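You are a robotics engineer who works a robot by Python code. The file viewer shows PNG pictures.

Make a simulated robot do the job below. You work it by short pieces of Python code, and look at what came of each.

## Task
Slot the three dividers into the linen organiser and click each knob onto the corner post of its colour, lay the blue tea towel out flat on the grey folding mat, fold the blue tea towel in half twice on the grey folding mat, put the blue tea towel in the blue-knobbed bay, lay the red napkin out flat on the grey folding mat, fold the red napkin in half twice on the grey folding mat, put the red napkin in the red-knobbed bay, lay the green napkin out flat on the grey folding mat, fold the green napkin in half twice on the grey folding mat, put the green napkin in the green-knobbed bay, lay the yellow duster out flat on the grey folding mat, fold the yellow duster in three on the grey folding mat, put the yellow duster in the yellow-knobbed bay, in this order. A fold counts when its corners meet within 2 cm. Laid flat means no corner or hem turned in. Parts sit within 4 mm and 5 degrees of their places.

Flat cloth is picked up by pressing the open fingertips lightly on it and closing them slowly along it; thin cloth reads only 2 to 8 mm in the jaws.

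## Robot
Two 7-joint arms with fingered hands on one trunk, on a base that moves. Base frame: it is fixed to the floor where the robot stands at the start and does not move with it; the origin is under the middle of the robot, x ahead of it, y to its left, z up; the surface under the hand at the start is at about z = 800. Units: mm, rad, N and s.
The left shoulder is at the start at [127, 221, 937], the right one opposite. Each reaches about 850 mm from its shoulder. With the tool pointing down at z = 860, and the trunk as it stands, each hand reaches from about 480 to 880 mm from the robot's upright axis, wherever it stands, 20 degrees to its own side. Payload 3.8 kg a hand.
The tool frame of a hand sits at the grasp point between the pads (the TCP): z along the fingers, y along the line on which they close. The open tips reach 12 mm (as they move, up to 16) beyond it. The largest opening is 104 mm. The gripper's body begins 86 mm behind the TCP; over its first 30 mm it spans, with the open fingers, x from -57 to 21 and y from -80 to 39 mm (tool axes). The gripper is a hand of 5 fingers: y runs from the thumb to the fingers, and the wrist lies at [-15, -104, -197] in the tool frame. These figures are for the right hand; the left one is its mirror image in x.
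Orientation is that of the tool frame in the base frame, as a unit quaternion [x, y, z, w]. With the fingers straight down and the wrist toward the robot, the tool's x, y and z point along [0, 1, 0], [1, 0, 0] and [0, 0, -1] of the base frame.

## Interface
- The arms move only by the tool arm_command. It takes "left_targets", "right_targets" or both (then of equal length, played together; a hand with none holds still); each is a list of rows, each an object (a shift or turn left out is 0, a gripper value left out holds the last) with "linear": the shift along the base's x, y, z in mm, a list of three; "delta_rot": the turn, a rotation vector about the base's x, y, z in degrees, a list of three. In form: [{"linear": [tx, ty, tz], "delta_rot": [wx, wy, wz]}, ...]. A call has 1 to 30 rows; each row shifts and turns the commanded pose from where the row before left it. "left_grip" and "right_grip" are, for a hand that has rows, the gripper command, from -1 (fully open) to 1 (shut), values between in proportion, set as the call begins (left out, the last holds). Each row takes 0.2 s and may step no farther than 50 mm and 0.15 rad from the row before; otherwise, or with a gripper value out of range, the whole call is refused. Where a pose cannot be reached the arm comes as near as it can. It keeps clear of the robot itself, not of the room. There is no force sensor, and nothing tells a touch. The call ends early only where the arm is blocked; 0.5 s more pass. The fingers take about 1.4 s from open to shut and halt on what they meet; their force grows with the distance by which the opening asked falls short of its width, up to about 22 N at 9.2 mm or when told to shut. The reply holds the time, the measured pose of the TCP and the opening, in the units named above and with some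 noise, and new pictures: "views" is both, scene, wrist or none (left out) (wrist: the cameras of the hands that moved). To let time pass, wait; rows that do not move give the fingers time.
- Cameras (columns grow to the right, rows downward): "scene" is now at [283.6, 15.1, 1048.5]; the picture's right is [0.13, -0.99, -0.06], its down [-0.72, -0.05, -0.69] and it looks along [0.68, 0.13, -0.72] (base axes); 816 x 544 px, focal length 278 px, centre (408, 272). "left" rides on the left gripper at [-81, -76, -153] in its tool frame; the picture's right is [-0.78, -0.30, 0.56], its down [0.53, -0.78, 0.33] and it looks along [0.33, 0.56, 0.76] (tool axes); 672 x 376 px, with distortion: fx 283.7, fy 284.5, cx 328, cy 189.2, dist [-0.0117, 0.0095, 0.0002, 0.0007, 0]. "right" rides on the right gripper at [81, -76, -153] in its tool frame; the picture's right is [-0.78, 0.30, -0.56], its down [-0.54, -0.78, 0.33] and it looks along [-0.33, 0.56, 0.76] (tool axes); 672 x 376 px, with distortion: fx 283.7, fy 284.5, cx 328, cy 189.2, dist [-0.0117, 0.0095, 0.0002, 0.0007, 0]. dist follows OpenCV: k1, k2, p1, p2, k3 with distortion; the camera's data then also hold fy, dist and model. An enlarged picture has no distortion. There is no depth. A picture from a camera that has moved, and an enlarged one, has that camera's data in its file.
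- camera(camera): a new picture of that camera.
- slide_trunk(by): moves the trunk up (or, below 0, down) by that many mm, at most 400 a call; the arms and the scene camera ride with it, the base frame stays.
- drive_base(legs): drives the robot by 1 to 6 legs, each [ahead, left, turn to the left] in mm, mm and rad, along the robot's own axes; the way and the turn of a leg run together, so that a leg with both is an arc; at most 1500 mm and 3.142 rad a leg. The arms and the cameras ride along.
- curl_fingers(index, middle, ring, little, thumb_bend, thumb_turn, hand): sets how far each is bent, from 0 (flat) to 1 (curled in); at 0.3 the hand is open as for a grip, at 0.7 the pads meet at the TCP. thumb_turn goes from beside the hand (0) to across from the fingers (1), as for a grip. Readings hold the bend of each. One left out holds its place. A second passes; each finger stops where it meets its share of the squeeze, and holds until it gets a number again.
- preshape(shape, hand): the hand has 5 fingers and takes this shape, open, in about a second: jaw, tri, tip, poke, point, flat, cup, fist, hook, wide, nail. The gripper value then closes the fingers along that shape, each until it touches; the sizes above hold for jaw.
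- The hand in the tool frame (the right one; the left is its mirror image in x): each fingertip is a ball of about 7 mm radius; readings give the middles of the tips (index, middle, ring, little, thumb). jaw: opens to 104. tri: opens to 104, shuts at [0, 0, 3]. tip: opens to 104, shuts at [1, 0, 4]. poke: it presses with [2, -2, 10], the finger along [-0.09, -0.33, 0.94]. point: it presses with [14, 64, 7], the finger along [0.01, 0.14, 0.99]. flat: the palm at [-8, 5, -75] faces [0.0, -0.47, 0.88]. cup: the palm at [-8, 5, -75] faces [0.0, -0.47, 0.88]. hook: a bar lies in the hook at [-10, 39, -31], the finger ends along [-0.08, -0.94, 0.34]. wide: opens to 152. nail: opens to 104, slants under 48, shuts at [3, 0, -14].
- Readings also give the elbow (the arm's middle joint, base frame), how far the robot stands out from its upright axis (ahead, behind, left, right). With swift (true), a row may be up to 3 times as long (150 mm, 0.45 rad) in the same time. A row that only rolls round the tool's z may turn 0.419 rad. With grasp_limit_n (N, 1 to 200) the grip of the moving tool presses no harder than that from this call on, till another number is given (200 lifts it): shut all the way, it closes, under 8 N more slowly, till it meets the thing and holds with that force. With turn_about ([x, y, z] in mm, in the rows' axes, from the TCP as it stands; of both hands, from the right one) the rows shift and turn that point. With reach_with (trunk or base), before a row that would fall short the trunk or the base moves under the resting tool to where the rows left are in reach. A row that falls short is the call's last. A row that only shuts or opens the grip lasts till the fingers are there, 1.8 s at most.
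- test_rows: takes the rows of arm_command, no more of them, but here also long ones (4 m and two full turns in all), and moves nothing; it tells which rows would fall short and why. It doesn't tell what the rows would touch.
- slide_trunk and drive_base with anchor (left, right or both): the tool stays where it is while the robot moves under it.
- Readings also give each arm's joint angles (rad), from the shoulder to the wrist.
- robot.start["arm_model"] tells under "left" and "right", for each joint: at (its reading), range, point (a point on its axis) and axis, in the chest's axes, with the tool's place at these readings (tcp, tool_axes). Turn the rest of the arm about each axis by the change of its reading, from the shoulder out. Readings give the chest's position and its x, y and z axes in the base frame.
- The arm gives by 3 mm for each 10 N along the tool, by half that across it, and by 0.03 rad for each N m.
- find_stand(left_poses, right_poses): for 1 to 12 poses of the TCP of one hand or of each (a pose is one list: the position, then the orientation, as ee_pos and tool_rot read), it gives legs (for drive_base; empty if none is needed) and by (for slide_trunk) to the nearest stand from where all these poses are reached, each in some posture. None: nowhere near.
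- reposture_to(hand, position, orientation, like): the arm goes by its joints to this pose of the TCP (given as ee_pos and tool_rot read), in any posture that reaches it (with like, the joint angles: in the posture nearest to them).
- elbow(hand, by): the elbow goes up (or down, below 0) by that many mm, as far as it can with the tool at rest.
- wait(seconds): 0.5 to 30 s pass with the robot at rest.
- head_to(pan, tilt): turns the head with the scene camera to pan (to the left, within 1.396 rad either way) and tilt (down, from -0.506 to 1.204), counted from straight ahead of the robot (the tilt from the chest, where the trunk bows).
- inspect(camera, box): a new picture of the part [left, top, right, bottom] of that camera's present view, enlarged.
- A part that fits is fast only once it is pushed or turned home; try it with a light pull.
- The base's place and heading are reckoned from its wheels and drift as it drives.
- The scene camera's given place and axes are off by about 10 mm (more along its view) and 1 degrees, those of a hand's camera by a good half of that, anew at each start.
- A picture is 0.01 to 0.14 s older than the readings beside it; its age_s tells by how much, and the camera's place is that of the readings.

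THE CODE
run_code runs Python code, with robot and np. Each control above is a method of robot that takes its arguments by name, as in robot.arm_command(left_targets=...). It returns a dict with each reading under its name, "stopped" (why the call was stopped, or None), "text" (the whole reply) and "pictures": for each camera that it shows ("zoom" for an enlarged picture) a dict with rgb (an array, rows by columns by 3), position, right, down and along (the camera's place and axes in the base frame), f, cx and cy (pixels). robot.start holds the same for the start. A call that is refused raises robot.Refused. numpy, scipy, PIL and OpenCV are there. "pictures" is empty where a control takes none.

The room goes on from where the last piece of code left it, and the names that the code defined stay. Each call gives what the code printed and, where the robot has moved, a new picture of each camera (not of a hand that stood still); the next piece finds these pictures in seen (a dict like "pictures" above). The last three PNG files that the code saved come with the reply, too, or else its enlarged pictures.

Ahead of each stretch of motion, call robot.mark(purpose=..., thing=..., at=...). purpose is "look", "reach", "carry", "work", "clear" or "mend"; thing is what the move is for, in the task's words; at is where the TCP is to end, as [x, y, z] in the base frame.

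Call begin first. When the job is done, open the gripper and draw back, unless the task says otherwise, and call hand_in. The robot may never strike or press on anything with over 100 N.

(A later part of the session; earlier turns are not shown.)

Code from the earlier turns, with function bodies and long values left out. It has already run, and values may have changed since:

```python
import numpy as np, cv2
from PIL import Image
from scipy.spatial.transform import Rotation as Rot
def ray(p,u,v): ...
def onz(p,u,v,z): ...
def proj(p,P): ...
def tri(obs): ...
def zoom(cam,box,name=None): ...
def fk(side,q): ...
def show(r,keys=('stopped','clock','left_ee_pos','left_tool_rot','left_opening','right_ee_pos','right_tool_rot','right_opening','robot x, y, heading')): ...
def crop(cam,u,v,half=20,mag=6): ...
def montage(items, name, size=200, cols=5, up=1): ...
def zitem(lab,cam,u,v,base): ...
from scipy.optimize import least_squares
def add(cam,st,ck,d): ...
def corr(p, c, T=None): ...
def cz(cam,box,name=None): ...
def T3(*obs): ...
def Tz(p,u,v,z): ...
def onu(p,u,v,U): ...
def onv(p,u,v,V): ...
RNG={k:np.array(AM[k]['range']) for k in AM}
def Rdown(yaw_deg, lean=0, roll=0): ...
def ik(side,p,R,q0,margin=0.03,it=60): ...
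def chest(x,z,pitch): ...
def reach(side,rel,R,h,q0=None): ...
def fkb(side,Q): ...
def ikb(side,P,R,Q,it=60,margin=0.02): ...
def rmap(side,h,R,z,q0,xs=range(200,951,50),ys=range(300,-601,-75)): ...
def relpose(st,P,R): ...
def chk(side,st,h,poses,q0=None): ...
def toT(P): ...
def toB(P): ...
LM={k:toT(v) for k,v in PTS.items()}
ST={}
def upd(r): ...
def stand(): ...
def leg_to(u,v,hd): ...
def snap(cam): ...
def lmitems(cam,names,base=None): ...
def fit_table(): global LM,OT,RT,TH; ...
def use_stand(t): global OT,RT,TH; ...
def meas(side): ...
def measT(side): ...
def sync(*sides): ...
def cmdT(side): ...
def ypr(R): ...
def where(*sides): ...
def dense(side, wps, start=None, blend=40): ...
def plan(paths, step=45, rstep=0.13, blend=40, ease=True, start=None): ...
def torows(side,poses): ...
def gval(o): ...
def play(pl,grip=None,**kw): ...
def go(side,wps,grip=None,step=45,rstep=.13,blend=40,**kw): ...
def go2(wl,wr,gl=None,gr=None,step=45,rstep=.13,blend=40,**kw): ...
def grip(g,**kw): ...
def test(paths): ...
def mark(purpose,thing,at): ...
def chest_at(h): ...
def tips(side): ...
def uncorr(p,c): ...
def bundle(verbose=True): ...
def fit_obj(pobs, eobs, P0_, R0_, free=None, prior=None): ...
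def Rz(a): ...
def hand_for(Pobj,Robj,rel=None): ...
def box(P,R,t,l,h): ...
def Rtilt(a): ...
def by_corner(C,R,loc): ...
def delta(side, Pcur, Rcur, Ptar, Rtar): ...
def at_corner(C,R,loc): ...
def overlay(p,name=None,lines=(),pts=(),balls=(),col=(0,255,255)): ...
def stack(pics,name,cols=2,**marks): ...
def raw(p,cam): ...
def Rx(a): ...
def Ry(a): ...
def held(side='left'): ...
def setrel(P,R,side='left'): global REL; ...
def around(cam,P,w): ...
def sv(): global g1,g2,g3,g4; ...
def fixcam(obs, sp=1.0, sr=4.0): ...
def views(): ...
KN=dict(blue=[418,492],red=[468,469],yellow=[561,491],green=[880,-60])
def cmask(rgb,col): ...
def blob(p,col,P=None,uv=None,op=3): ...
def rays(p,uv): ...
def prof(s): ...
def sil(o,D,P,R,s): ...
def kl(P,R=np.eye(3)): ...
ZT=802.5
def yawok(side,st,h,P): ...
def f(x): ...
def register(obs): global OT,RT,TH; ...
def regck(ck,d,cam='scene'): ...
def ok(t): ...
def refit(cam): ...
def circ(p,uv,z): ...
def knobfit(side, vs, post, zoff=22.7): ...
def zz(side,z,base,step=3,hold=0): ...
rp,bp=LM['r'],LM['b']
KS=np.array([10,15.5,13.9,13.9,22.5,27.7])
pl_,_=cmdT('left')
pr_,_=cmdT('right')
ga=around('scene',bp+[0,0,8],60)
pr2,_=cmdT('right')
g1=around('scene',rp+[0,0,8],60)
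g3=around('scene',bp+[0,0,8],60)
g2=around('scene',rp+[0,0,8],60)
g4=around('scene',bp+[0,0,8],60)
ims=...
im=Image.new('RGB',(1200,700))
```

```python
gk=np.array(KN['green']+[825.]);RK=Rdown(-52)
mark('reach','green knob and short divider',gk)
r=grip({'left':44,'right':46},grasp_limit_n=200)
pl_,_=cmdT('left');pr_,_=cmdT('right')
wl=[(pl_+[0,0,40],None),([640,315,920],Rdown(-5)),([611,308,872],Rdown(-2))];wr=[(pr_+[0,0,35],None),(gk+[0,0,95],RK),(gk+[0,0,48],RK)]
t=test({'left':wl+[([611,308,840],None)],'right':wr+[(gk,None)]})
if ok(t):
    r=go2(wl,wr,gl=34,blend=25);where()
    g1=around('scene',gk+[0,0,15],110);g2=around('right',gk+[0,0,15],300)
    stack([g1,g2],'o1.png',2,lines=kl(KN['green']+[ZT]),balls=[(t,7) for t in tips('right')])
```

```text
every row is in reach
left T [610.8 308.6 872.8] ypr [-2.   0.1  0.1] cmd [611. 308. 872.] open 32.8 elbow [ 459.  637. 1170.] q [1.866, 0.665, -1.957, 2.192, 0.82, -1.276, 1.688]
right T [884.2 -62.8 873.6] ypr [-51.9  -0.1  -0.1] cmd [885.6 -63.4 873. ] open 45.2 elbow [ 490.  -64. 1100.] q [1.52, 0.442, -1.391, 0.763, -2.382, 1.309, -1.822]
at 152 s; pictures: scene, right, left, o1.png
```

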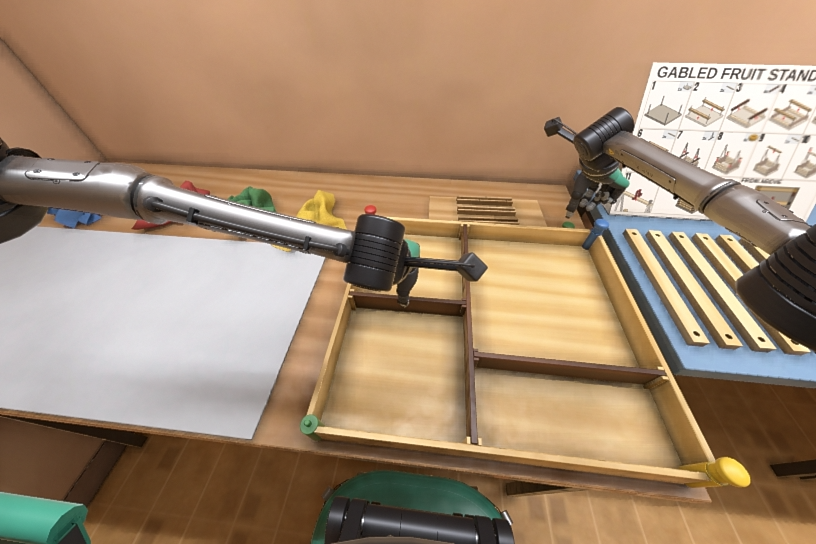

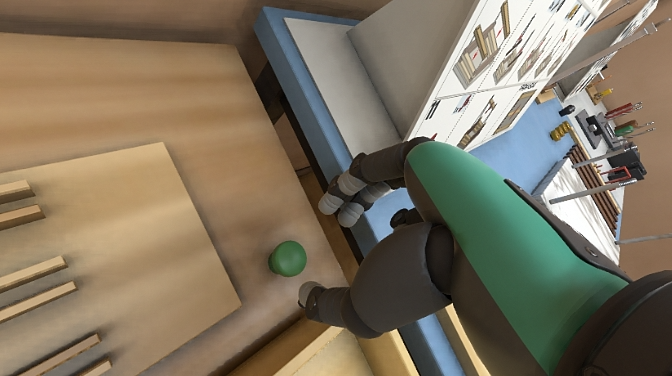

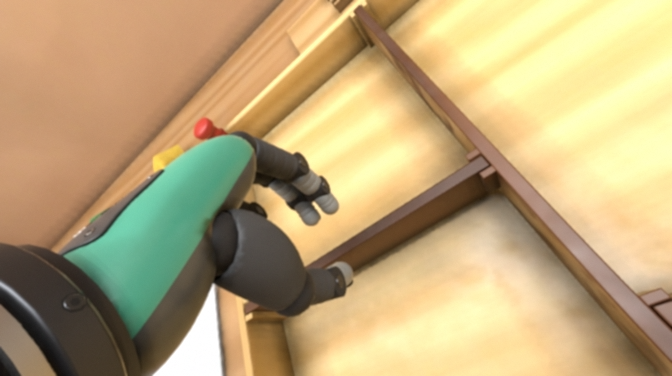

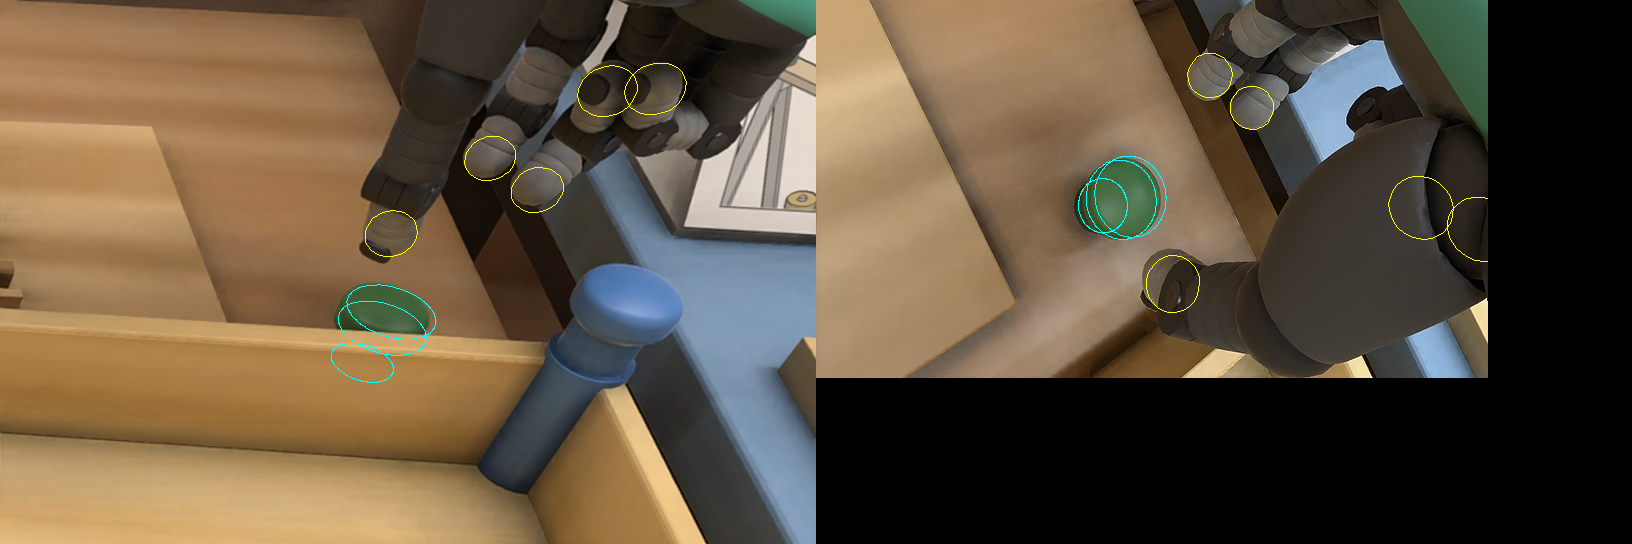

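```python
def intool(side,p,u,v,x):
    ph,Rh=meas(side);o,d=ray(p,u,v);o=Rh.T@(o-ph);d=Rh.T@d;return o+d*(x-o[0])/d[0]
print('DIP',intool('right',g2,362,300,8),intool('right',g1,432,193,-8))
for uv in((345,345),(390,350),(430,352),(470,375)): print('thumb back',intool('right',g2,*uv,2))
for uv in((727,137),(705,158),(670,140),(700,100)): print('little',intool('right',g1,*uv,-44))
for uv in((605,147),(590,160)): print('middle',intool('right',g1,*uv,-16))
print(ST['right_fingertips'])
```

```text
DIP [  8.   -39.73 -17.87] [ -8.   -38.89 -21.45]
thumb back [  2.   -47.62  -5.7 ]
thumb back [  2.   -48.3  -25.35]
thumb back [  2.   -48.34 -39.56]
thumb back [  2.   -51.9  -52.86]
little [-44.    42.34 -31.98]
little [-44.    36.07 -26.9 ]
little [-44.     0.74 -46.78]
little [-44.     3.7  -59.06]
middle [-16.    41.67 -11.73]
middle [-16.    36.41  -8.89]
[[9.0, 31.2, 3.9], [-9.2, 30.0, 4.3], [-24.9, -6.9, -54.8], [-36.1, -8.0, -62.4], [-0.1, -31.6, 1.9]]
at 152 s; pictures: none, as the robot has not moved
```

```python
RK=Rdown(-42);gk=np.array([885.3,-62.6,825.])
r=go2([([611,308,862],None),([611,308,840],None)],[(gk+[.8,0,35],RK),(gk+[.8,0,0],RK)],gr=42,step=14,blend=5);where()
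r=grip({'left':0},grasp_limit_n=3);r=grip({'right':0},grasp_limit_n=200);print(r['right_opening'],r['left_opening'],r['right_fingertips'])
g1=around('left',[610,203,854],130)
mark('work','short divider',[611,308,844])
a=plan({'left':[([611,308,844],None)],'right':[(gk+[.8,0,20],None)]},step=7)
r=play(a);where()
g2=around('left',[610,203,854],130);stack([g1,g2],'o1.png',2)
```

```text
left T [611.9 306.8 838.9] ypr [-2.  -0.   0.2] cmd [611. 308. 840.] open 32.8 elbow [ 467.  629. 1153.] q [1.82, 0.641, -2.009, 2.168, 0.738, -1.248, 1.737]
right T [885.3 -62.  826.8] ypr [-42.1  -0.   -0.1] cmd [886.1 -62.6 825. ] open 41.6 elbow [ 479.  -74. 1075.] q [1.449, 0.483, -1.408, 0.799, -2.372, 1.15, -1.925]
17.8 0.4 [[9.5, 15.2, 4.1], [-9.0, 16.0, 4.1], [-25.2, -7.0, -56.0], [-36.0, -8.2, -61.7], [0.3, -19.0, 3.1]]
left T [611.7 307.2 842.7] ypr [-1.8 -0.2  0.1] cmd [611. 308. 844.] open 0.3 elbow [ 467.  629. 1157.] q [1.826, 0.641, -2.002, 2.169, 0.749, -1.253, 1.731]
right T [885.5 -63.2 845.6] ypr [-42.1  -0.   -0.1] cmd [886.1 -62.6 845. ] open 15.6 elbow [ 481.  -79. 1081.] q [1.478, 0.504, -1.401, 0.836, -2.361, 1.189, -1.934]
at 158 s; pictures: scene, right, left, o1.png
```

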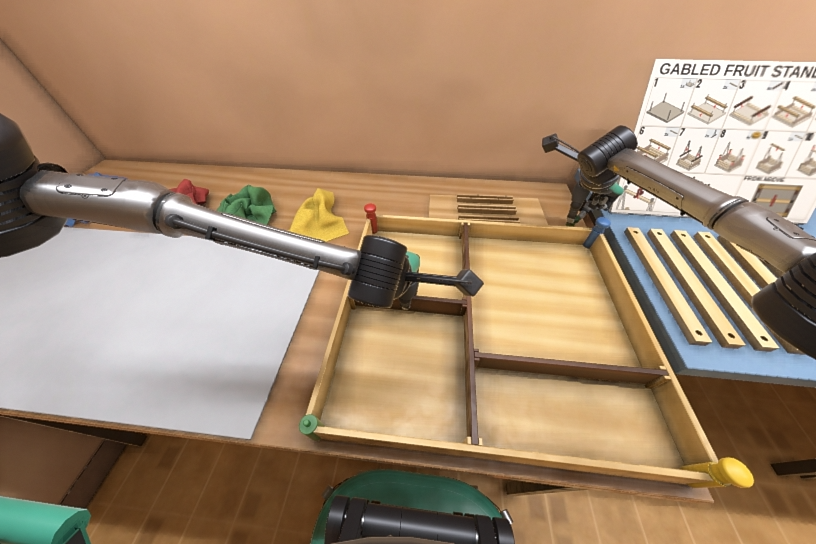

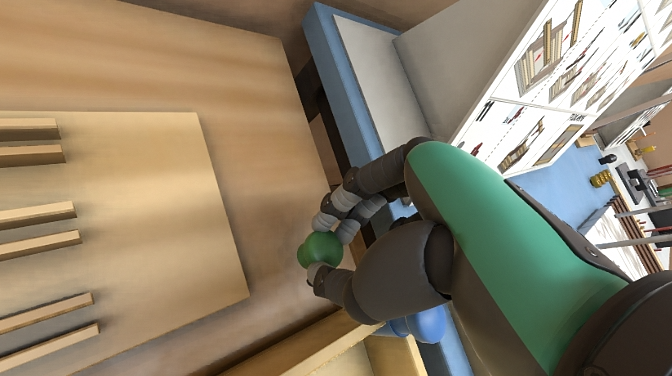

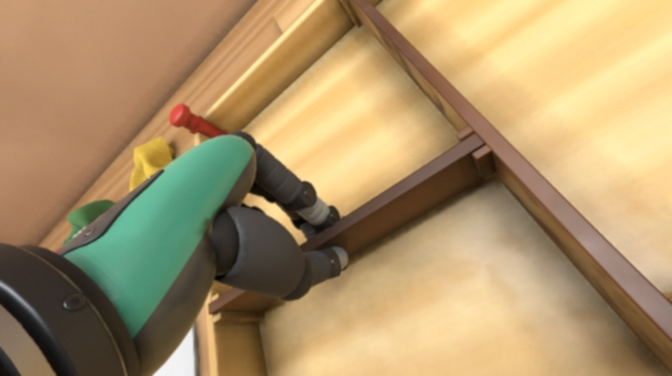

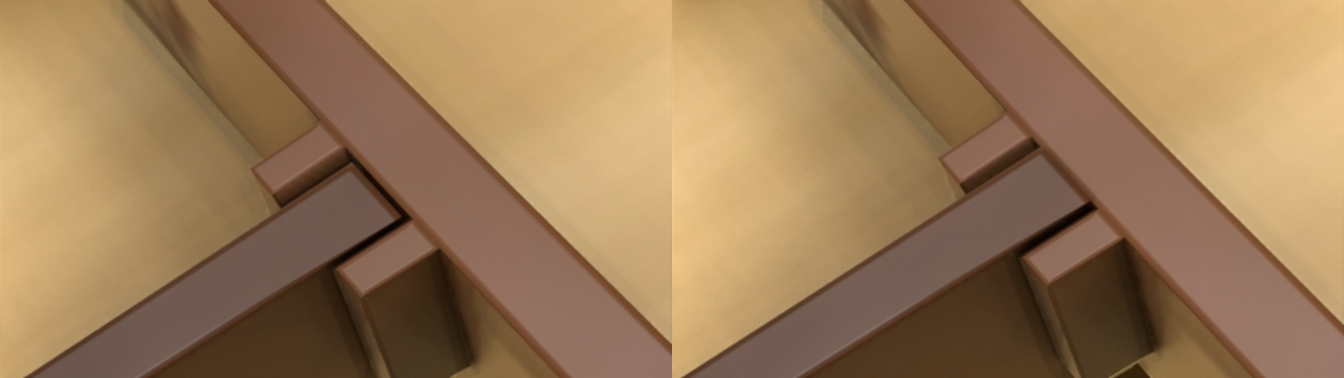

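```python
g1=around('left',[610,412,854],130)
r=go('left',[([611,308,838],None)],step=4);g2=around('left',[610,412,854],130)
r=grip({'left':36},grasp_limit_n=200)
g3=around('left',[610,412,854],130);g4=around('left',[610,203,854],130);stack([g1,g2,g3,g4],'o1.png',2)
mark('carry','green knob',[700,200,950])
wl=[([611,308,900],None),([620,450,960],None),([660,680,980],Rdown(0))];wr=[(gk+[3,3,85],None),(gk+[-60,50,130],None),([720,150,960],Rdown(-5))]
t=test({'left':wl,'right':wr})
if ok(t): r=go2(wl,wr,blend=35);where()
```

```text
every row is in reach
left T [660.1 681.  978.6] ypr [-0.1  0.2  0. ] cmd [660. 680. 980.] open 34.9 elbow [ 237.  771. 1145.] q [2.054, 1.602, -1.813, 1.92, 1.375, -1.051, 0.367]
right T [717.5 150.4 959.2] ypr [-4.9 -0.1 -0.2] cmd [720. 150. 960.] open 14.0 elbow [ 450. -138. 1110.] q [1.548, 0.728, -1.344, 1.885, -2.258, 1.491, -1.937]
at 163 s; pictures: scene, right, left, o1.png
```

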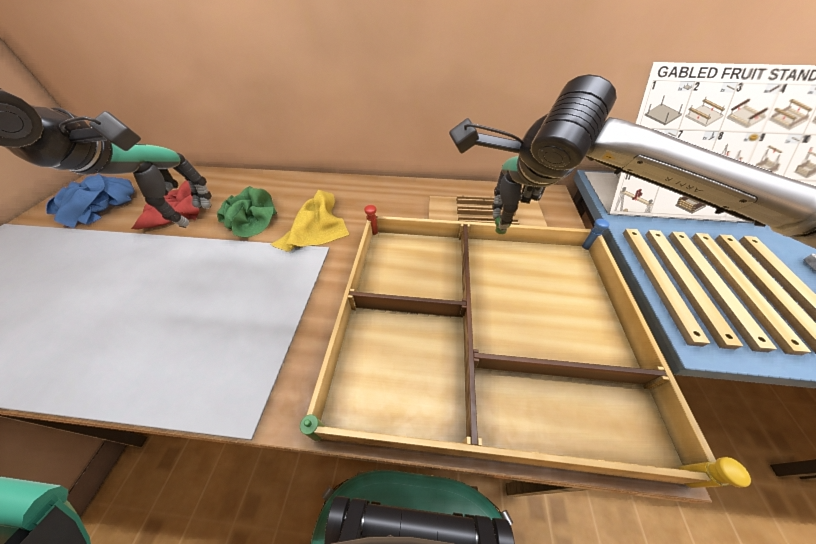

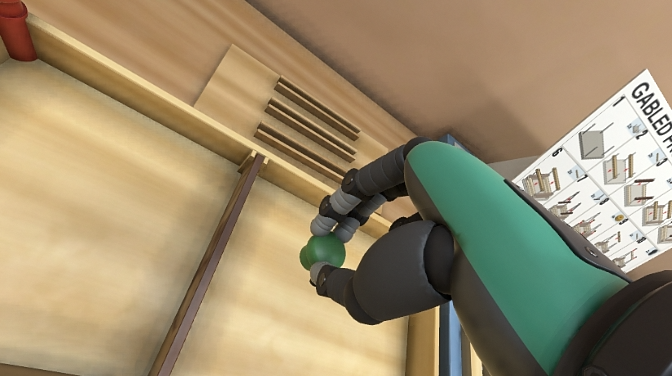

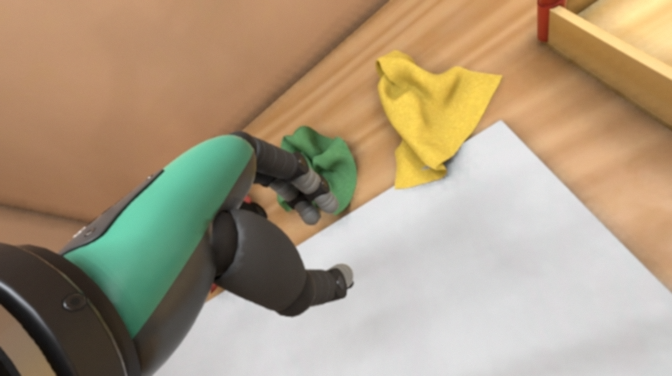

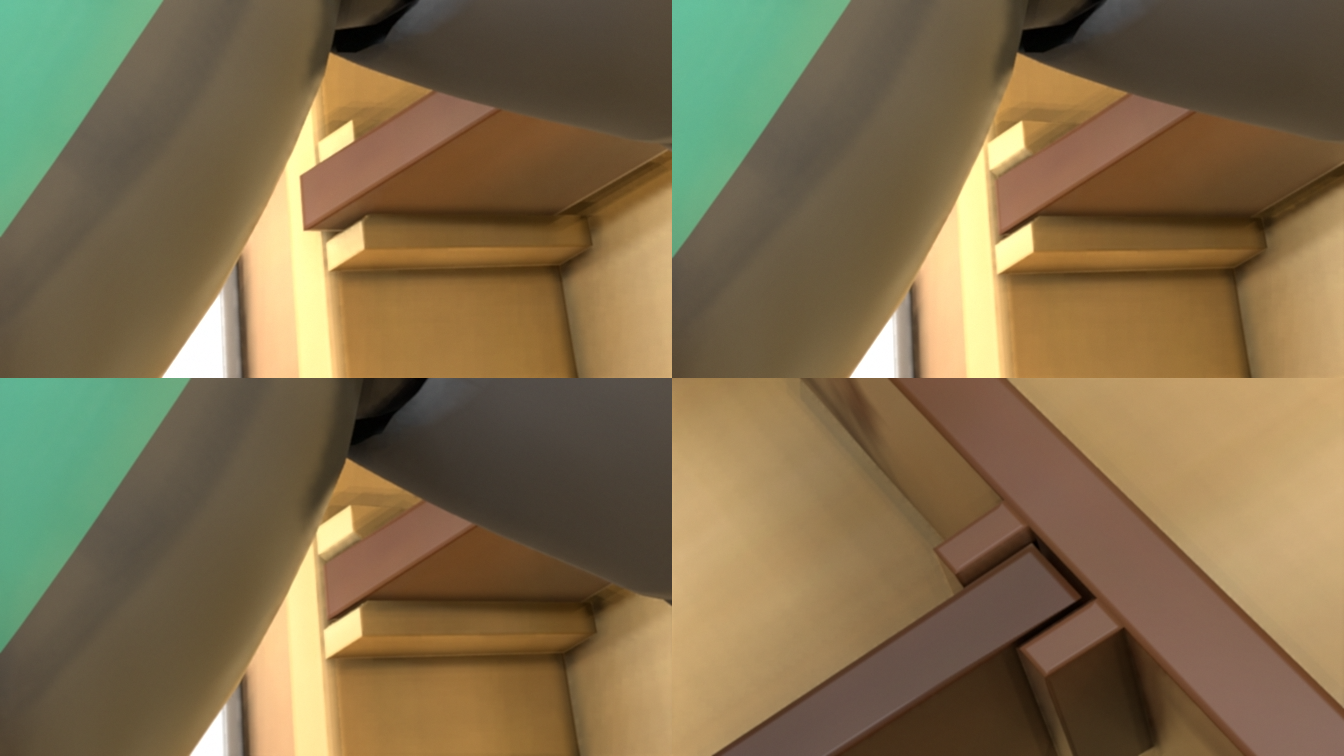

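```python
print(ST['right_fingertips'])
g1=around('scene',measT('right')[0]-[0,0,5],70);g2=around('right',measT('right')[0]-[0,0,5],130);stack([g1,g2],'o1.png',2)
for st in((0,560,0),(0,700,0),(-20,800,0)):
    print(st,yawok('right',st,175,LM['g']+[0,0,12]),yawok('right',st,175,LM['g']+[0,0,70]))
```

```text
[[9.1, 11.1, 3.5], [-8.6, 17.2, 3.4], [-25.4, -4.0, -65.9], [-36.5, -5.6, -69.9], [-1.8, -16.9, 2.8]]
(0, 560, 0) ######.##.... ######..#....
(0, 700, 0) #####.####... ####...#.#...
(-20, 800, 0) #######.##... #######.###..
at 163 s; pictures: o1.png
```

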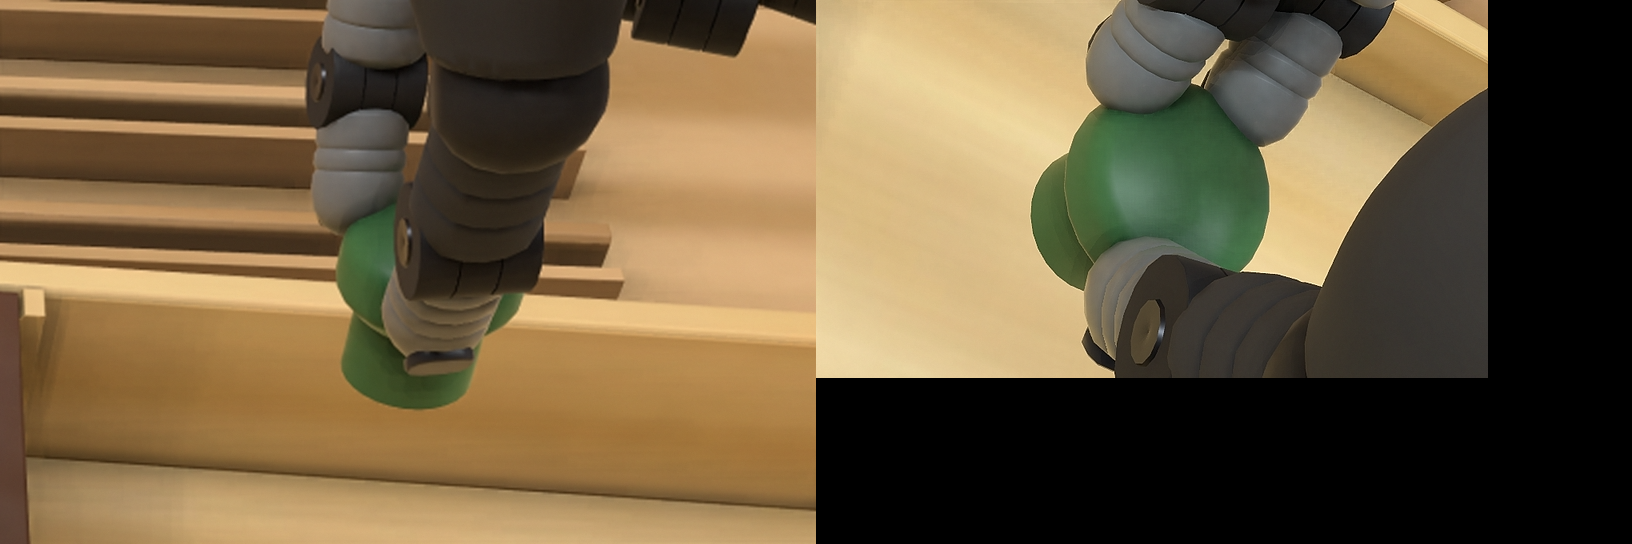

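```python
gp=LM['g'];print(yawok('right',(0,440,0),175,gp+[0,0,12]),yawok('right',(0,440,0),175,gp+[0,0,70]))
mark('carry','green knob',gp+[0,0,33])
r=go('right',[([640,200,950],Rdown(-10))],grasp_limit_n=10);print(r['right_opening'],r['right_fingertips'])
r=upd(robot.drive_base(legs=[leg_to(0,440,0)]));sync();print(stand(),r['right_opening'],r['right_fingertips']);where()
ckS=montage(lmitems('scene',['g','mnr','mfr','mnl','mfl','gn']),'m_s.png',size=170,cols=6,up=1)
```

```text
##########... ##########...
0.0 [[9.5, 3.9, 4.0], [-8.8, 7.0, 4.5], [-25.5, -6.6, -55.9], [-35.9, -8.8, -61.2], [-0.6, -6.6, 3.3]]
[  2.26 435.73   0.09] 0.0 [[9.5, 2.2, 3.4], [-10.3, 3.1, 2.6], [-25.0, -3.7, -65.0], [-37.0, -5.0, -69.8], [-0.1, -2.6, 2.0]]
left T [498.3 863.1 979.2] ypr [-0.1  0.2  0. ] cmd [498.3 863.1 979.2] open 34.9 elbow [  75.  952. 1145.] q [2.054, 1.602, -1.813, 1.922, 1.372, -1.052, 0.37]
right T [476.7 381.3 949.6] ypr [-9.7  0.1  0.2] cmd [476.7 381.3 949.6] open 0.0 elbow [ 297.   69. 1105.] q [1.529, 0.646, -1.381, 2.112, -2.314, 1.71, -1.618]
at 166 s; pictures: scene, right, left, m_s.png
```

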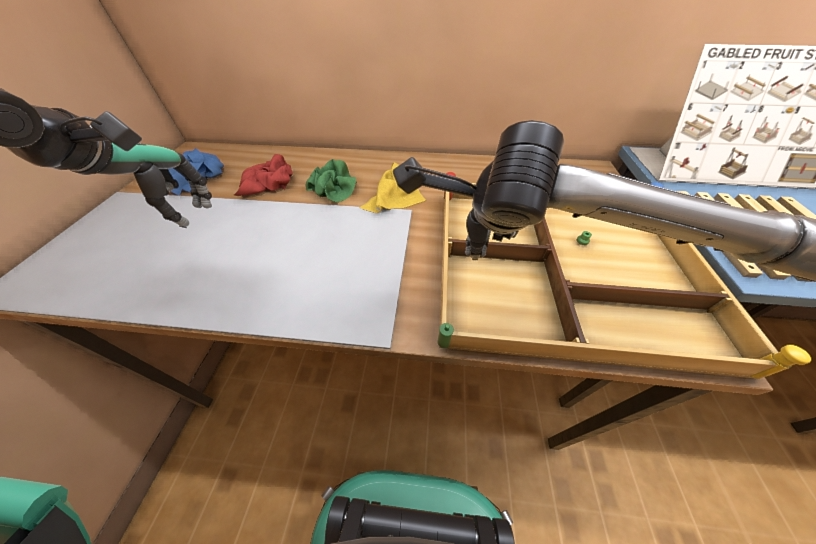

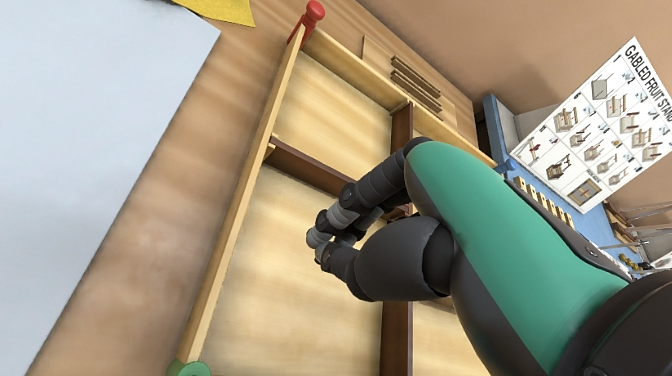

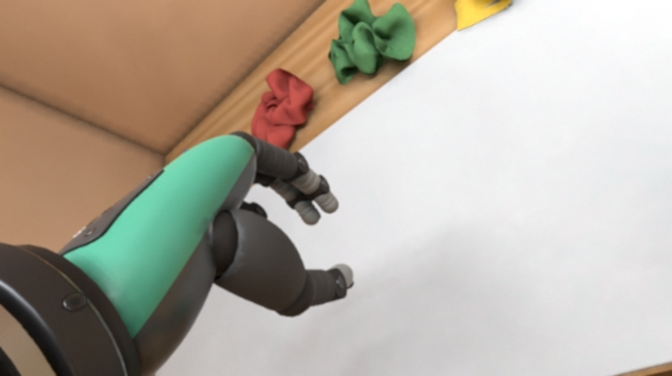

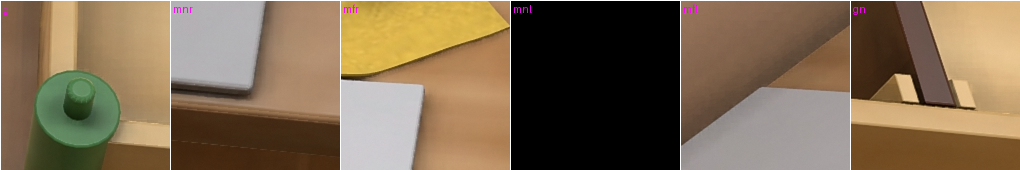

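```python
regck(ckS,dict(g=(81,89),mnr=(251,88),mfr=(424,84),mfl=(762,87)))
g1=cz('scene',[555,218,615,258]);sc=snap('scene');print(Tz(sc,584,238,822));overlay(g1,'o1.png');
```

```text
shift [-0.77  1.05  0.12] res [ 0.2 -0.3  0.3 -0.  -0.6  0.9  0.1 -0.4] stand [  3.31 435.02   0.08]
[682.38  95.59 822.  ]
at 166 s; pictures: o1.png
```

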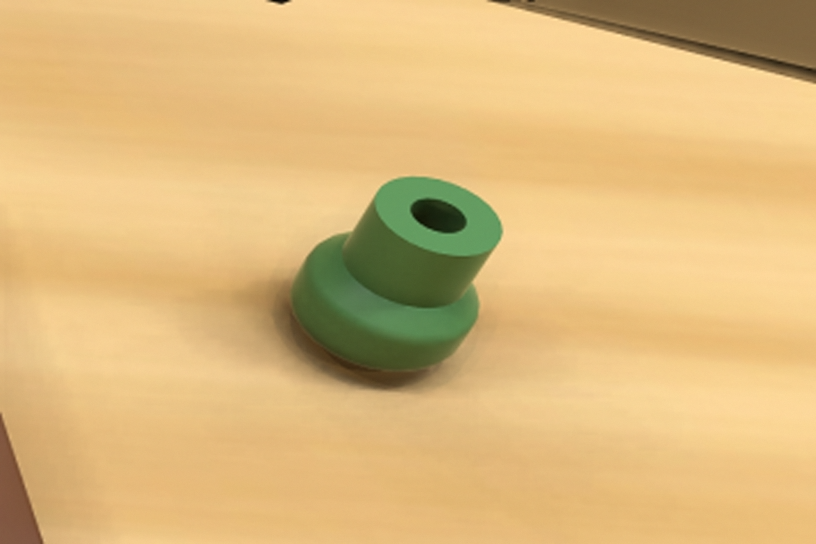

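```python
print([Tz(g1,439,215,z) for z in(838,839.5,841)])
kb=Tz(g1,439,215,839.5)
st=stand();qr=np.array(ST['right_joint angles']);ql=np.array(ST['left_joint angles'])
print(yawok('right',st,175,[kb[0],kb[1],836]))
def Rzy(z,y):
    z=np.array(z,float);z/=np.linalg.norm(z);y=np.array(y,float);y=y-z*(y@z);y/=np.linalg.norm(y);return np.stack([np.cross(y,z),y,z],1)
def marg(side,Q): return np.minimum(Q-RNG[side][:,0],RNG[side][:,1]-Q).min(1)
for el_ in(0,20,40):
    z=np.array([0,np.cos(np.radians(el_)),np.sin(np.radians(el_))]);C=[480,435,1020]
    for sd,zz_,q in(('right',z,qr),('left',-z,ql)):
        sp=(-90,-60,-30,0,30,60,90)
        e,Q,el=chk(sd,st,175,[(C,Rot.from_rotvec(z*np.radians(a)).as_matrix()@Rzy(zz_,[1,0,0])) for a in sp],q)
        print(el_,sd,e.round(),marg(sd,Q).round(2),el[:,2].round())
```

```text
[array([679.07,  96.69, 838.  ]), array([677.27,  97.92, 839.5 ]), array([675.47,  99.16, 841.  ])]
..#####......
0 right [0. 0. 0. 0. 0. 0. 0.] [0.02 0.03 0.02 0.27 0.33 0.43 0.63] [ 991.  964.  961. 1002. 1030. 1022. 1014.]
0 left [263. 207.   0.   0.   0.   0.   0.] [0.02 0.02 0.12 0.38 0.12 0.43 0.54] [1059. 1110.  922. 1074. 1227. 1167. 1161.]
20 right [0. 0. 0. 0. 0. 0. 0.] [0.03 0.03 0.03 0.11 0.43 0.49 0.67] [936. 910. 906. 937. 976. 992. 987.]
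20 left [0. 0. 0. 0. 0. 0. 0.] [0.02 0.04 0.43 0.3  0.31 0.44 0.5 ] [ 981.  982. 1091. 1105. 1172. 1189. 1190.]
40 right [0. 0. 0. 0. 0. 0. 0.] [0.03 0.03 0.02 0.08 0.57 0.61 0.78] [910. 882. 873. 892. 875. 935. 951.]
40 left [0. 0. 0. 0. 0. 0. 0.] [0.05 0.14 0.36 0.29 0.34 0.52 0.31] [1074. 1093. 1140. 1174. 1198. 1211. 1211.]
at 166 s; pictures: none, as the robot has not moved
```

```python
k=np.array([677.5,97.8,836.]);RK=Rdown(-30)
mark('mend','green knob',k)
wp=[(k+[-10,20,100],RK),(k+[0,0,35],RK)]
t=test({'right':wp+[(k,RK)]})
if ok(t):
    r=go('right',wp,grip=42,blend=40);where('right')
    g1=around('scene',k,90);g2=around('right',k,200)
    stack([g1,g2],'o1.png',2,lines=kl([k[0],k[1],839.5],Rx(180)),balls=[(t,7) for t in tips('right')])
```

```text
every row is in reach
right T [677.   98.8 871.6] ypr [-30.1  -0.1  -0.2] cmd [677.5  97.8 871. ] open 43.5 elbow [ 269.   26. 1093.] q [1.445, 0.808, -1.365, 1.255, -2.313, 1.178, -2.058]
at 169 s; pictures: scene, right, o1.png
```

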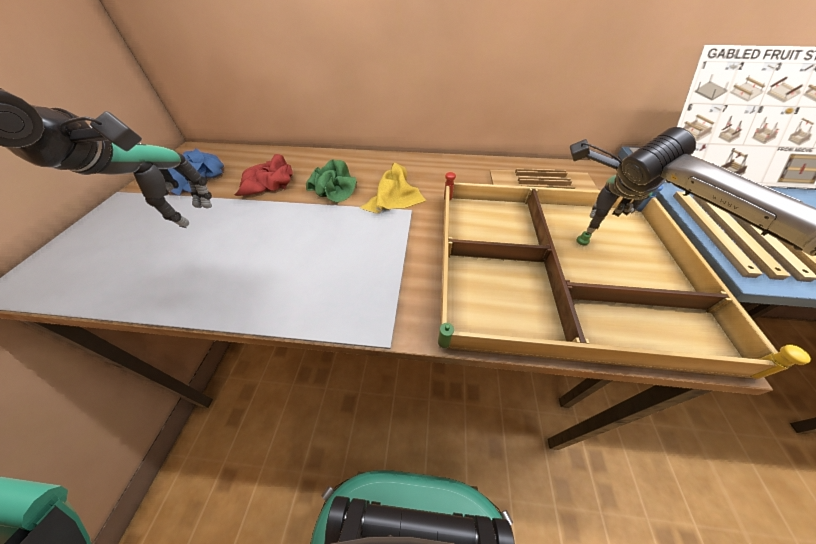

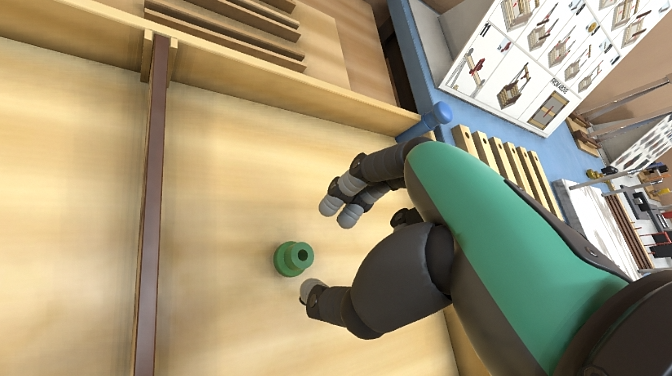

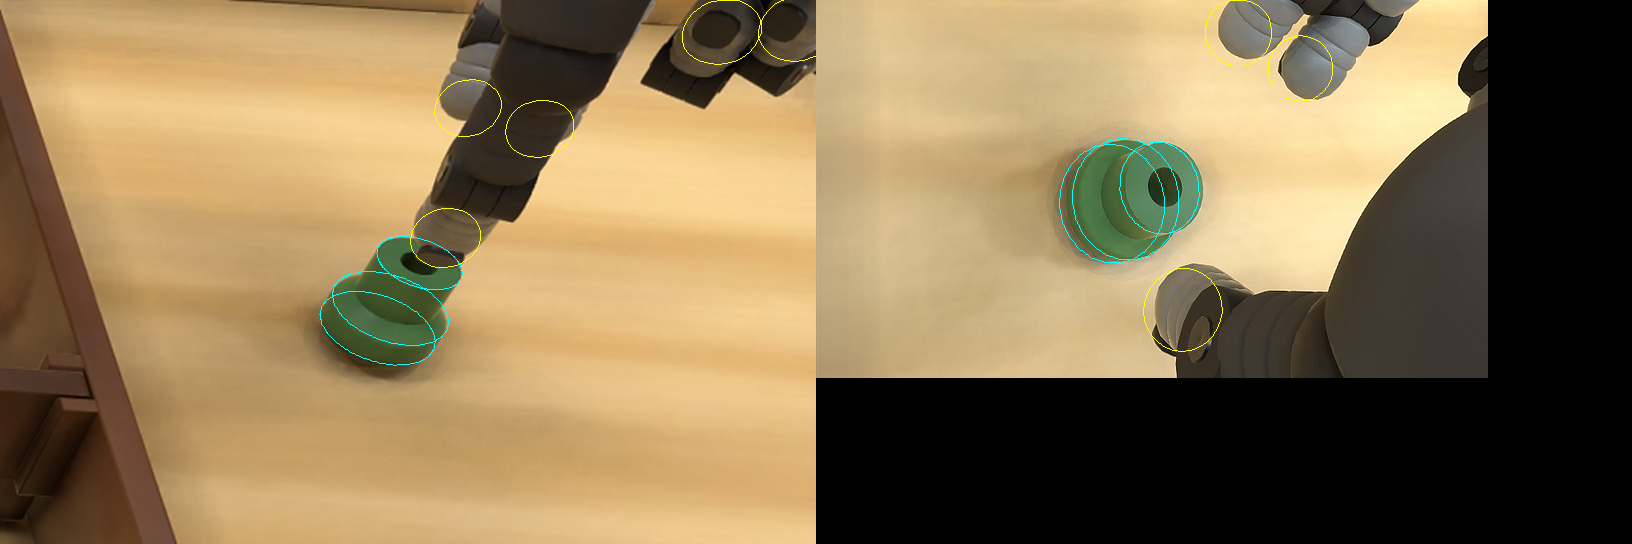

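```python
r=go('right',[(k+[0.3,-.6,-1.3],RK)],step=14);where('right')
r=grip({'right':0},grasp_limit_n=10);print(r['right_opening'],r['right_fingertips'])
r=go('right',[(k+[0,0,45],RK)],step=14);print(r['right_opening'],r['right_fingertips'])
g1=around('scene',measT('right')[0],70);g2=around('right',measT('right')[0],130);stack([g1,g2],'o1.png',2)
```

```text
right T [677.3  98.2 834.6] ypr [-30.1  -0.2  -0.2] cmd [677.8  97.2 834.7] open 43.5 elbow [ 270.   32. 1079.] q [1.393, 0.787, -1.386, 1.215, -2.342, 1.112, -2.028]
14.4 [[8.3, 13.2, 4.2], [-8.8, 14.0, 4.1], [-25.7, -6.6, -57.0], [-35.9, -8.7, -64.4], [-0.1, -14.2, 3.1]]
12.4 [[7.9, 11.8, 4.6], [-8.8, 14.0, 4.1], [-25.4, -5.0, -64.8], [-37.0, -6.2, -70.3], [0.7, -13.9, 3.8]]
at 173 s; pictures: scene, right, o1.png
```

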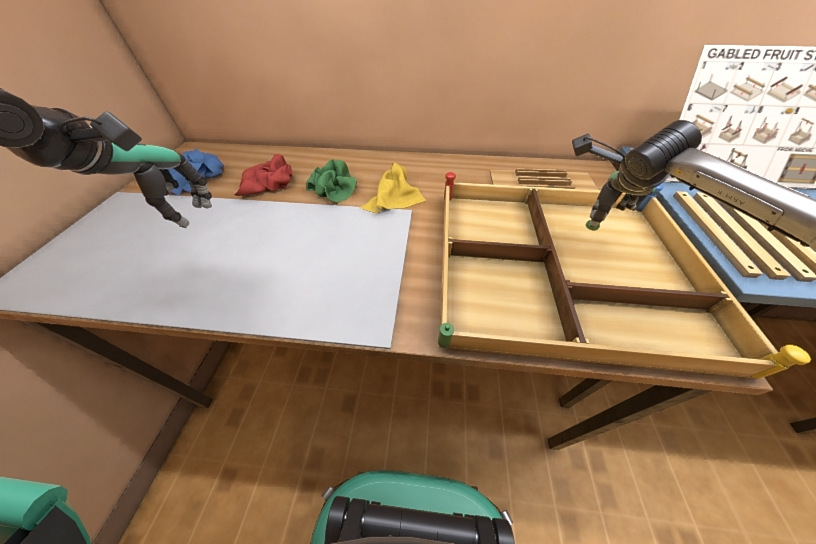

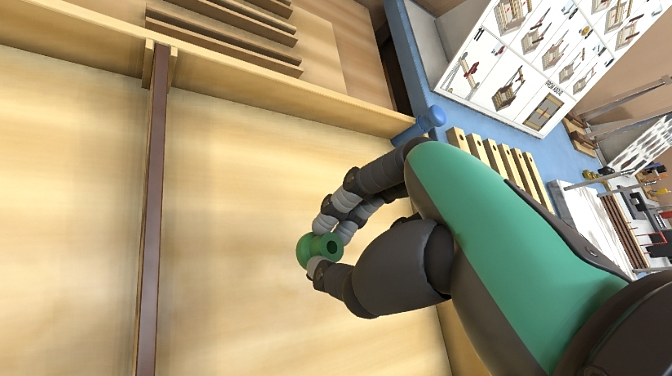

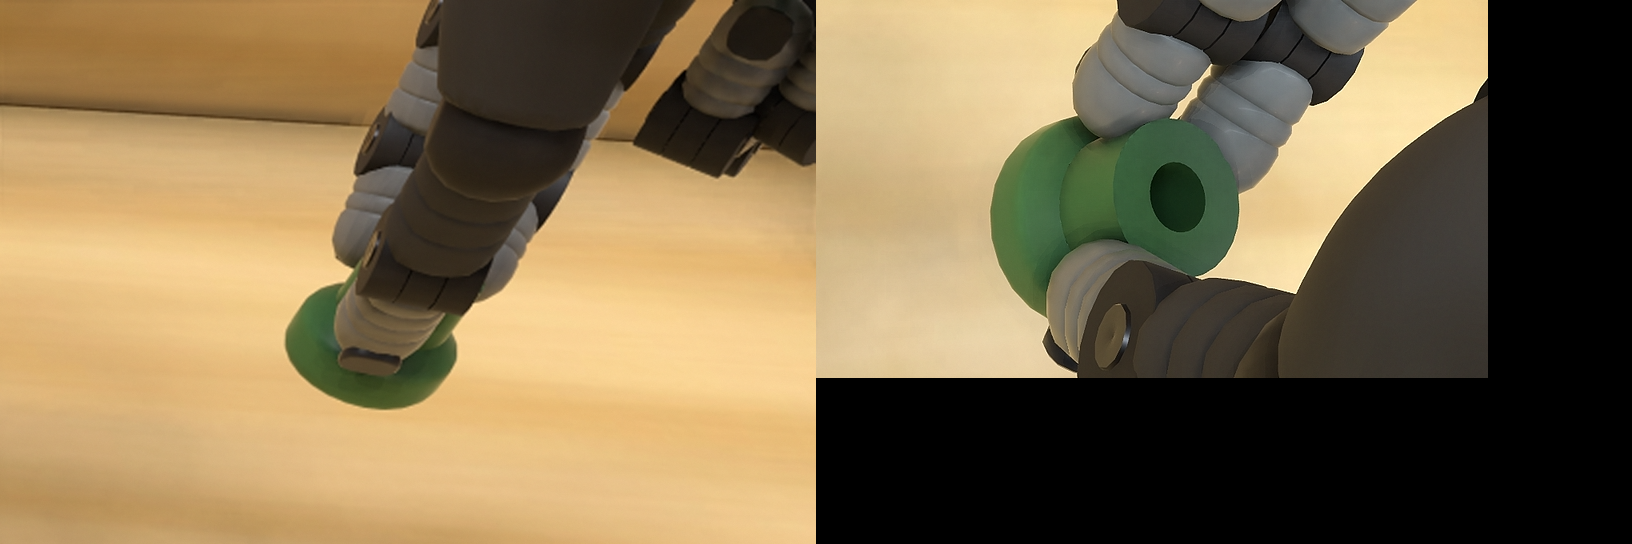

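```python
zh=np.array([0,np.cos(np.radians(25)),np.sin(np.radians(25))]);C=np.array([500,440,1040.])
def spin(a,sgn=1): return Rot.from_rotvec(zh*np.radians(a)).as_matrix()@Rzy(sgn*zh,[1,0,0])
RR_,RL_=spin(70),spin(-20,-1)
wr=[([640,170,980],Rdown(-10,0,30)),([560,330,1030],Rot.from_rotvec(np.radians(25)*np.array([0,1,0])).as_matrix()@Rzy([0,1,-.2],[1,0,0])),(C,RR_)]
wl=[([500,800,1030],Rdown(0,0,-20)),([500,680,1100],Rdown(0,0,-45)),(C+zh*62,RL_)]
t=test({'left':wl+[(C+zh*16,None),(C+zh*80,None),([420,450,960],Rdown(-20)),(gp+[0,0,33],Rdown(-20)),(gp+[0,0,5],None)],'right':wr+[(None,None),(C-zh*50,None),([520,150,1050],Rdown(0,0,40)),(None,None),(None,None)]})
if ok(t):
    mark('mend','green knob',C)
    r=go2(wl,wr,gl=50,blend=60,rstep=.14);where();print(r['right_fingertips'])
    g1=around('scene',C+zh*25,150);g2=around('left',C+zh*10,200);g3=around('right',C+zh*10,200);overlay(g1,'o1.png');stack([g2,g3],'o2.png',2)
```

```text
every row is in reach
left T [ 498.8  496.2 1064.4] ypr [ -8.4  18.  -63.7] cmd [ 500.   496.2 1066.2] open 47.5 elbow [ 171.  927. 1130.] q [1.557, 1.251, -1.536, 2.119, 2.292, -0.119, 0.206]
right T [ 500.   440.6 1040.7] ypr [ 49.4 -58.4 143.7] cmd [ 500.  440. 1040.] open 13.6 elbow [ 213.   -2. 1032.] q [1.011, 0.939, -1.045, 1.894, -0.819, 0.574, -1.499]
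[[9.4, 11.8, 3.4], [-8.8, 12.3, 3.8], [-25.4, -5.0, -64.8], [-37.0, -6.2, -70.3], [1.0, -14.5, 2.8]]
at 178 s; pictures: scene, right, left, o1.png, o2.png
```

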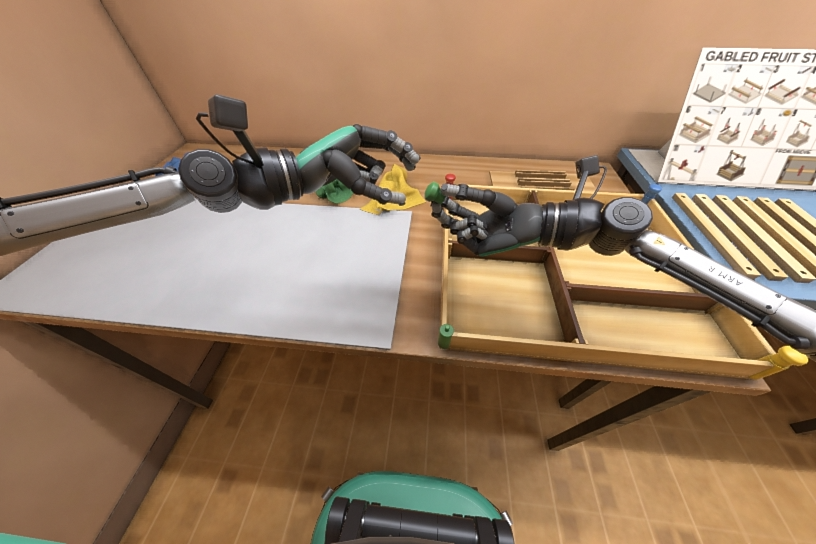

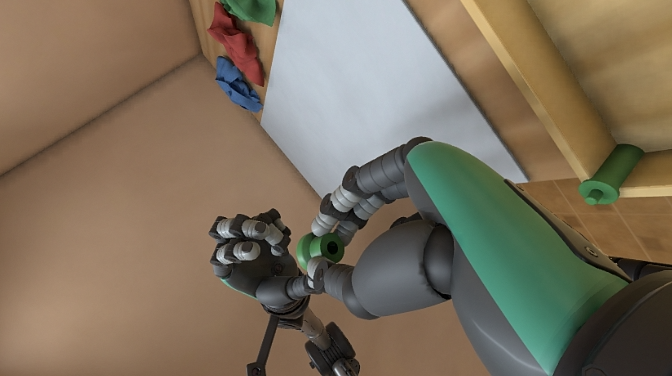

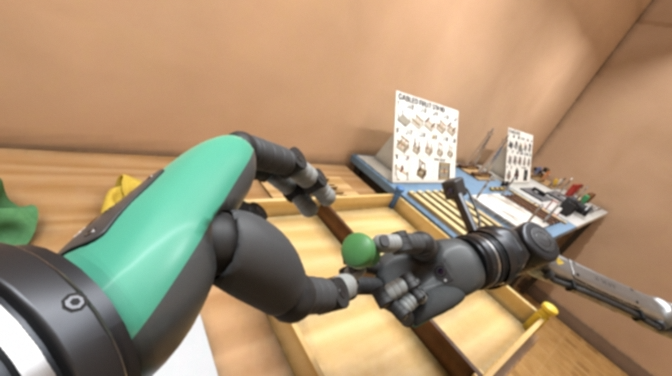

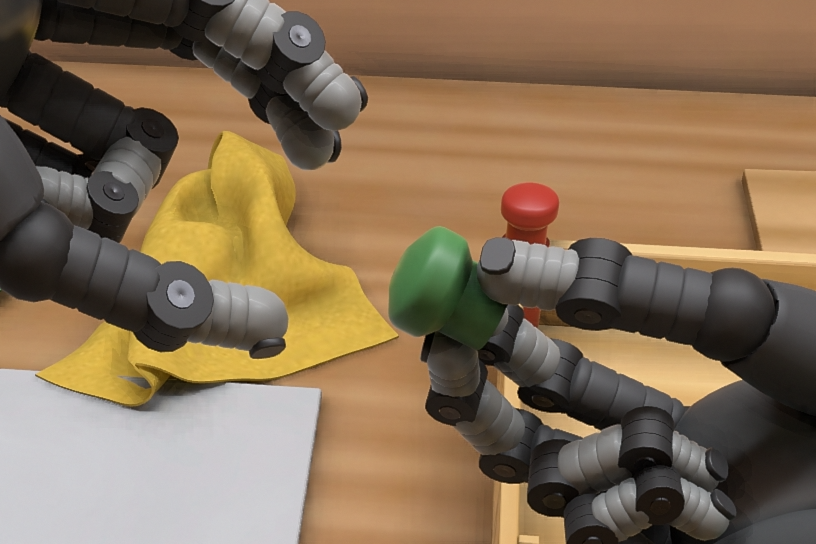

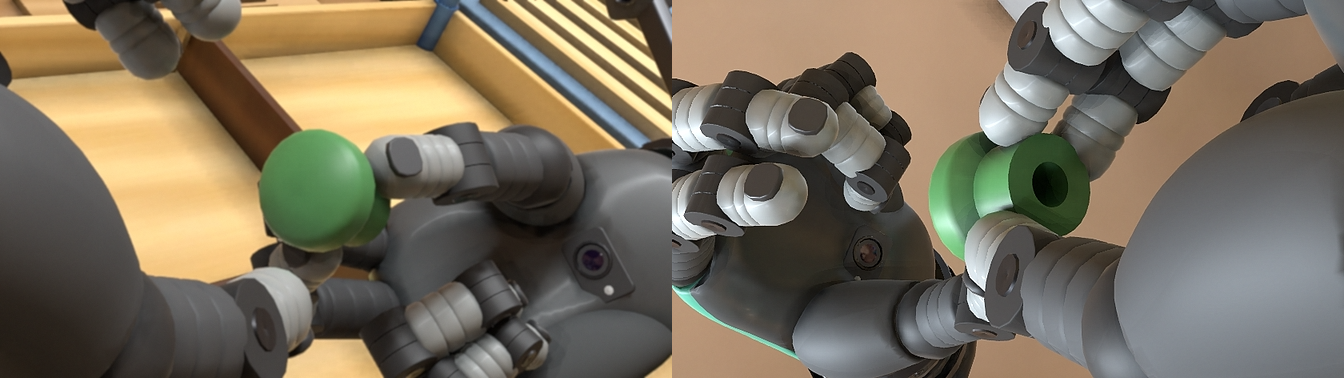

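```python
vs=[(g1,[(389,300),(392,275),(405,250),(425,232),(441,226),(460,235),(470,255),(395,322),(415,336),(435,333),(455,341),(478,348),(492,338),(503,315)]),(g2,[(259,190),(270,155),(295,134),(320,129),(350,140),(368,165),(265,218),(285,242),(315,252),(345,245),(375,238),(388,215)]),(g3,[(257,195),(265,165),(285,142),(305,133),(262,228),(280,255),(375,133),(400,150),(417,185),(412,220),(392,237)])]
RY3=[rays(p,o) for p,o in vs];ph,Rh=measT('right');P0_=ph+Rh@[0,0,-5]
def sil2(o,D,P,R,s):
    z,r=prof(s);o=R.T@(o-P);D=D@R;t0=-(D@(o-[0,0,14]));t=t0[:,None]+np.linspace(-25,25,201);X=o+t[...,None]*D[:,None]
    rr=np.hypot(X[...,0],X[...,1]);zz_=X[...,2]
    poly=np.array([(-30,0)]+[(a,b) for a,b in zip(r,z)]+[(-30,z[-1])],np.float32)
    return np.array([min(-cv2.pointPolygonTest(poly,(float(a),float(b)),True) for a,b in zip(rr[i,::2],zz_[i,::2])) for i in range(len(D))])
def f(x):
    R=Rh@Rot.from_rotvec([x[3]/57.3,x[4]/57.3,0]).as_matrix()
    return np.concatenate([sil2(o+(x[5+3*(i-1):8+3*(i-1)] if i else 0),D,x[:3],R,KS)/.3 for i,(o,D) in enumerate(RY3)]+[x[3:5]/8,x[5:]/1.2])
so=least_squares(f,np.r_[P0_,0,0,np.zeros(6)],diff_step=None,x_scale=1,loss='soft_l1',jac=lambda x:np.stack([(f(x+.1*e)-f(x-.1*e))/.2 for e in np.eye(11)],1),max_nfev=15);x=so.x
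Pk=x[:3];Rk=Rh@Rot.from_rotvec([x[3]/57.3,x[4]/57.3,0]).as_matrix();print(x,Rh.T@(Pk-ph),np.sqrt((so.fun**2).mean()))
overlay(g1,'o1.png',kl(Pk,Rk),balls=[(t,7) for t in list(tips('left'))+list(tips('right'))]);
```

```text
[ 498.76  440.94 1040.82   -0.43    2.29    0.23    0.31    1.83    1.4     0.49    2.32] [-1.19 -0.4   0.35] 1.1403686989333113
at 178 s; pictures: o1.png
```

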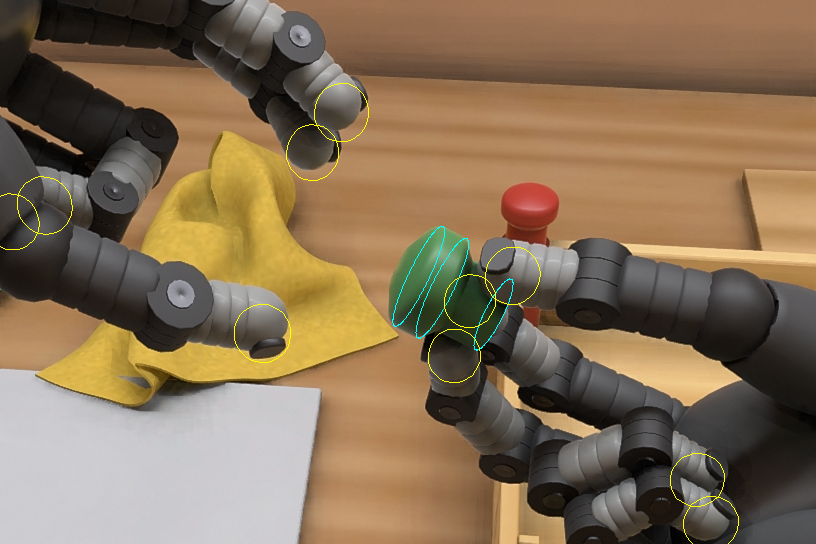

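```python
ax=Rk[:,2];PkL_=Pk-x[5:8];tgt=PkL_+ax*21.5
RL2=Rzy(-ax,RL_[:,1]);pm,Rm=measT('left');pc,Rc=cmdT('left');off=pc-pm
r=go('left',[(tgt+ax*20+off,RL2),(tgt+off,RL2)],step=10,grip=46);where('left')
g1=around('scene',Pk+ax*15,110);g2=around('left',Pk+ax*15,130);g3=around('right',Pk+ax*15,160)
overlay(g1,'o1.png');stack([g2,g3],'o2.png',2,lines=kl(PkL_,Rk))
```

```text
left T [ 500.4  457.8 1051. ] ypr [-10.4  17.  -63.4] cmd [ 500.5  460.  1050. ] open 45.5 elbow [ 207.  911. 1140.] q [1.721, 1.129, -1.742, 2.091, 2.346, -0.03, 0.187]
at 179 s; pictures: scene, left, o1.png, o2.png
```

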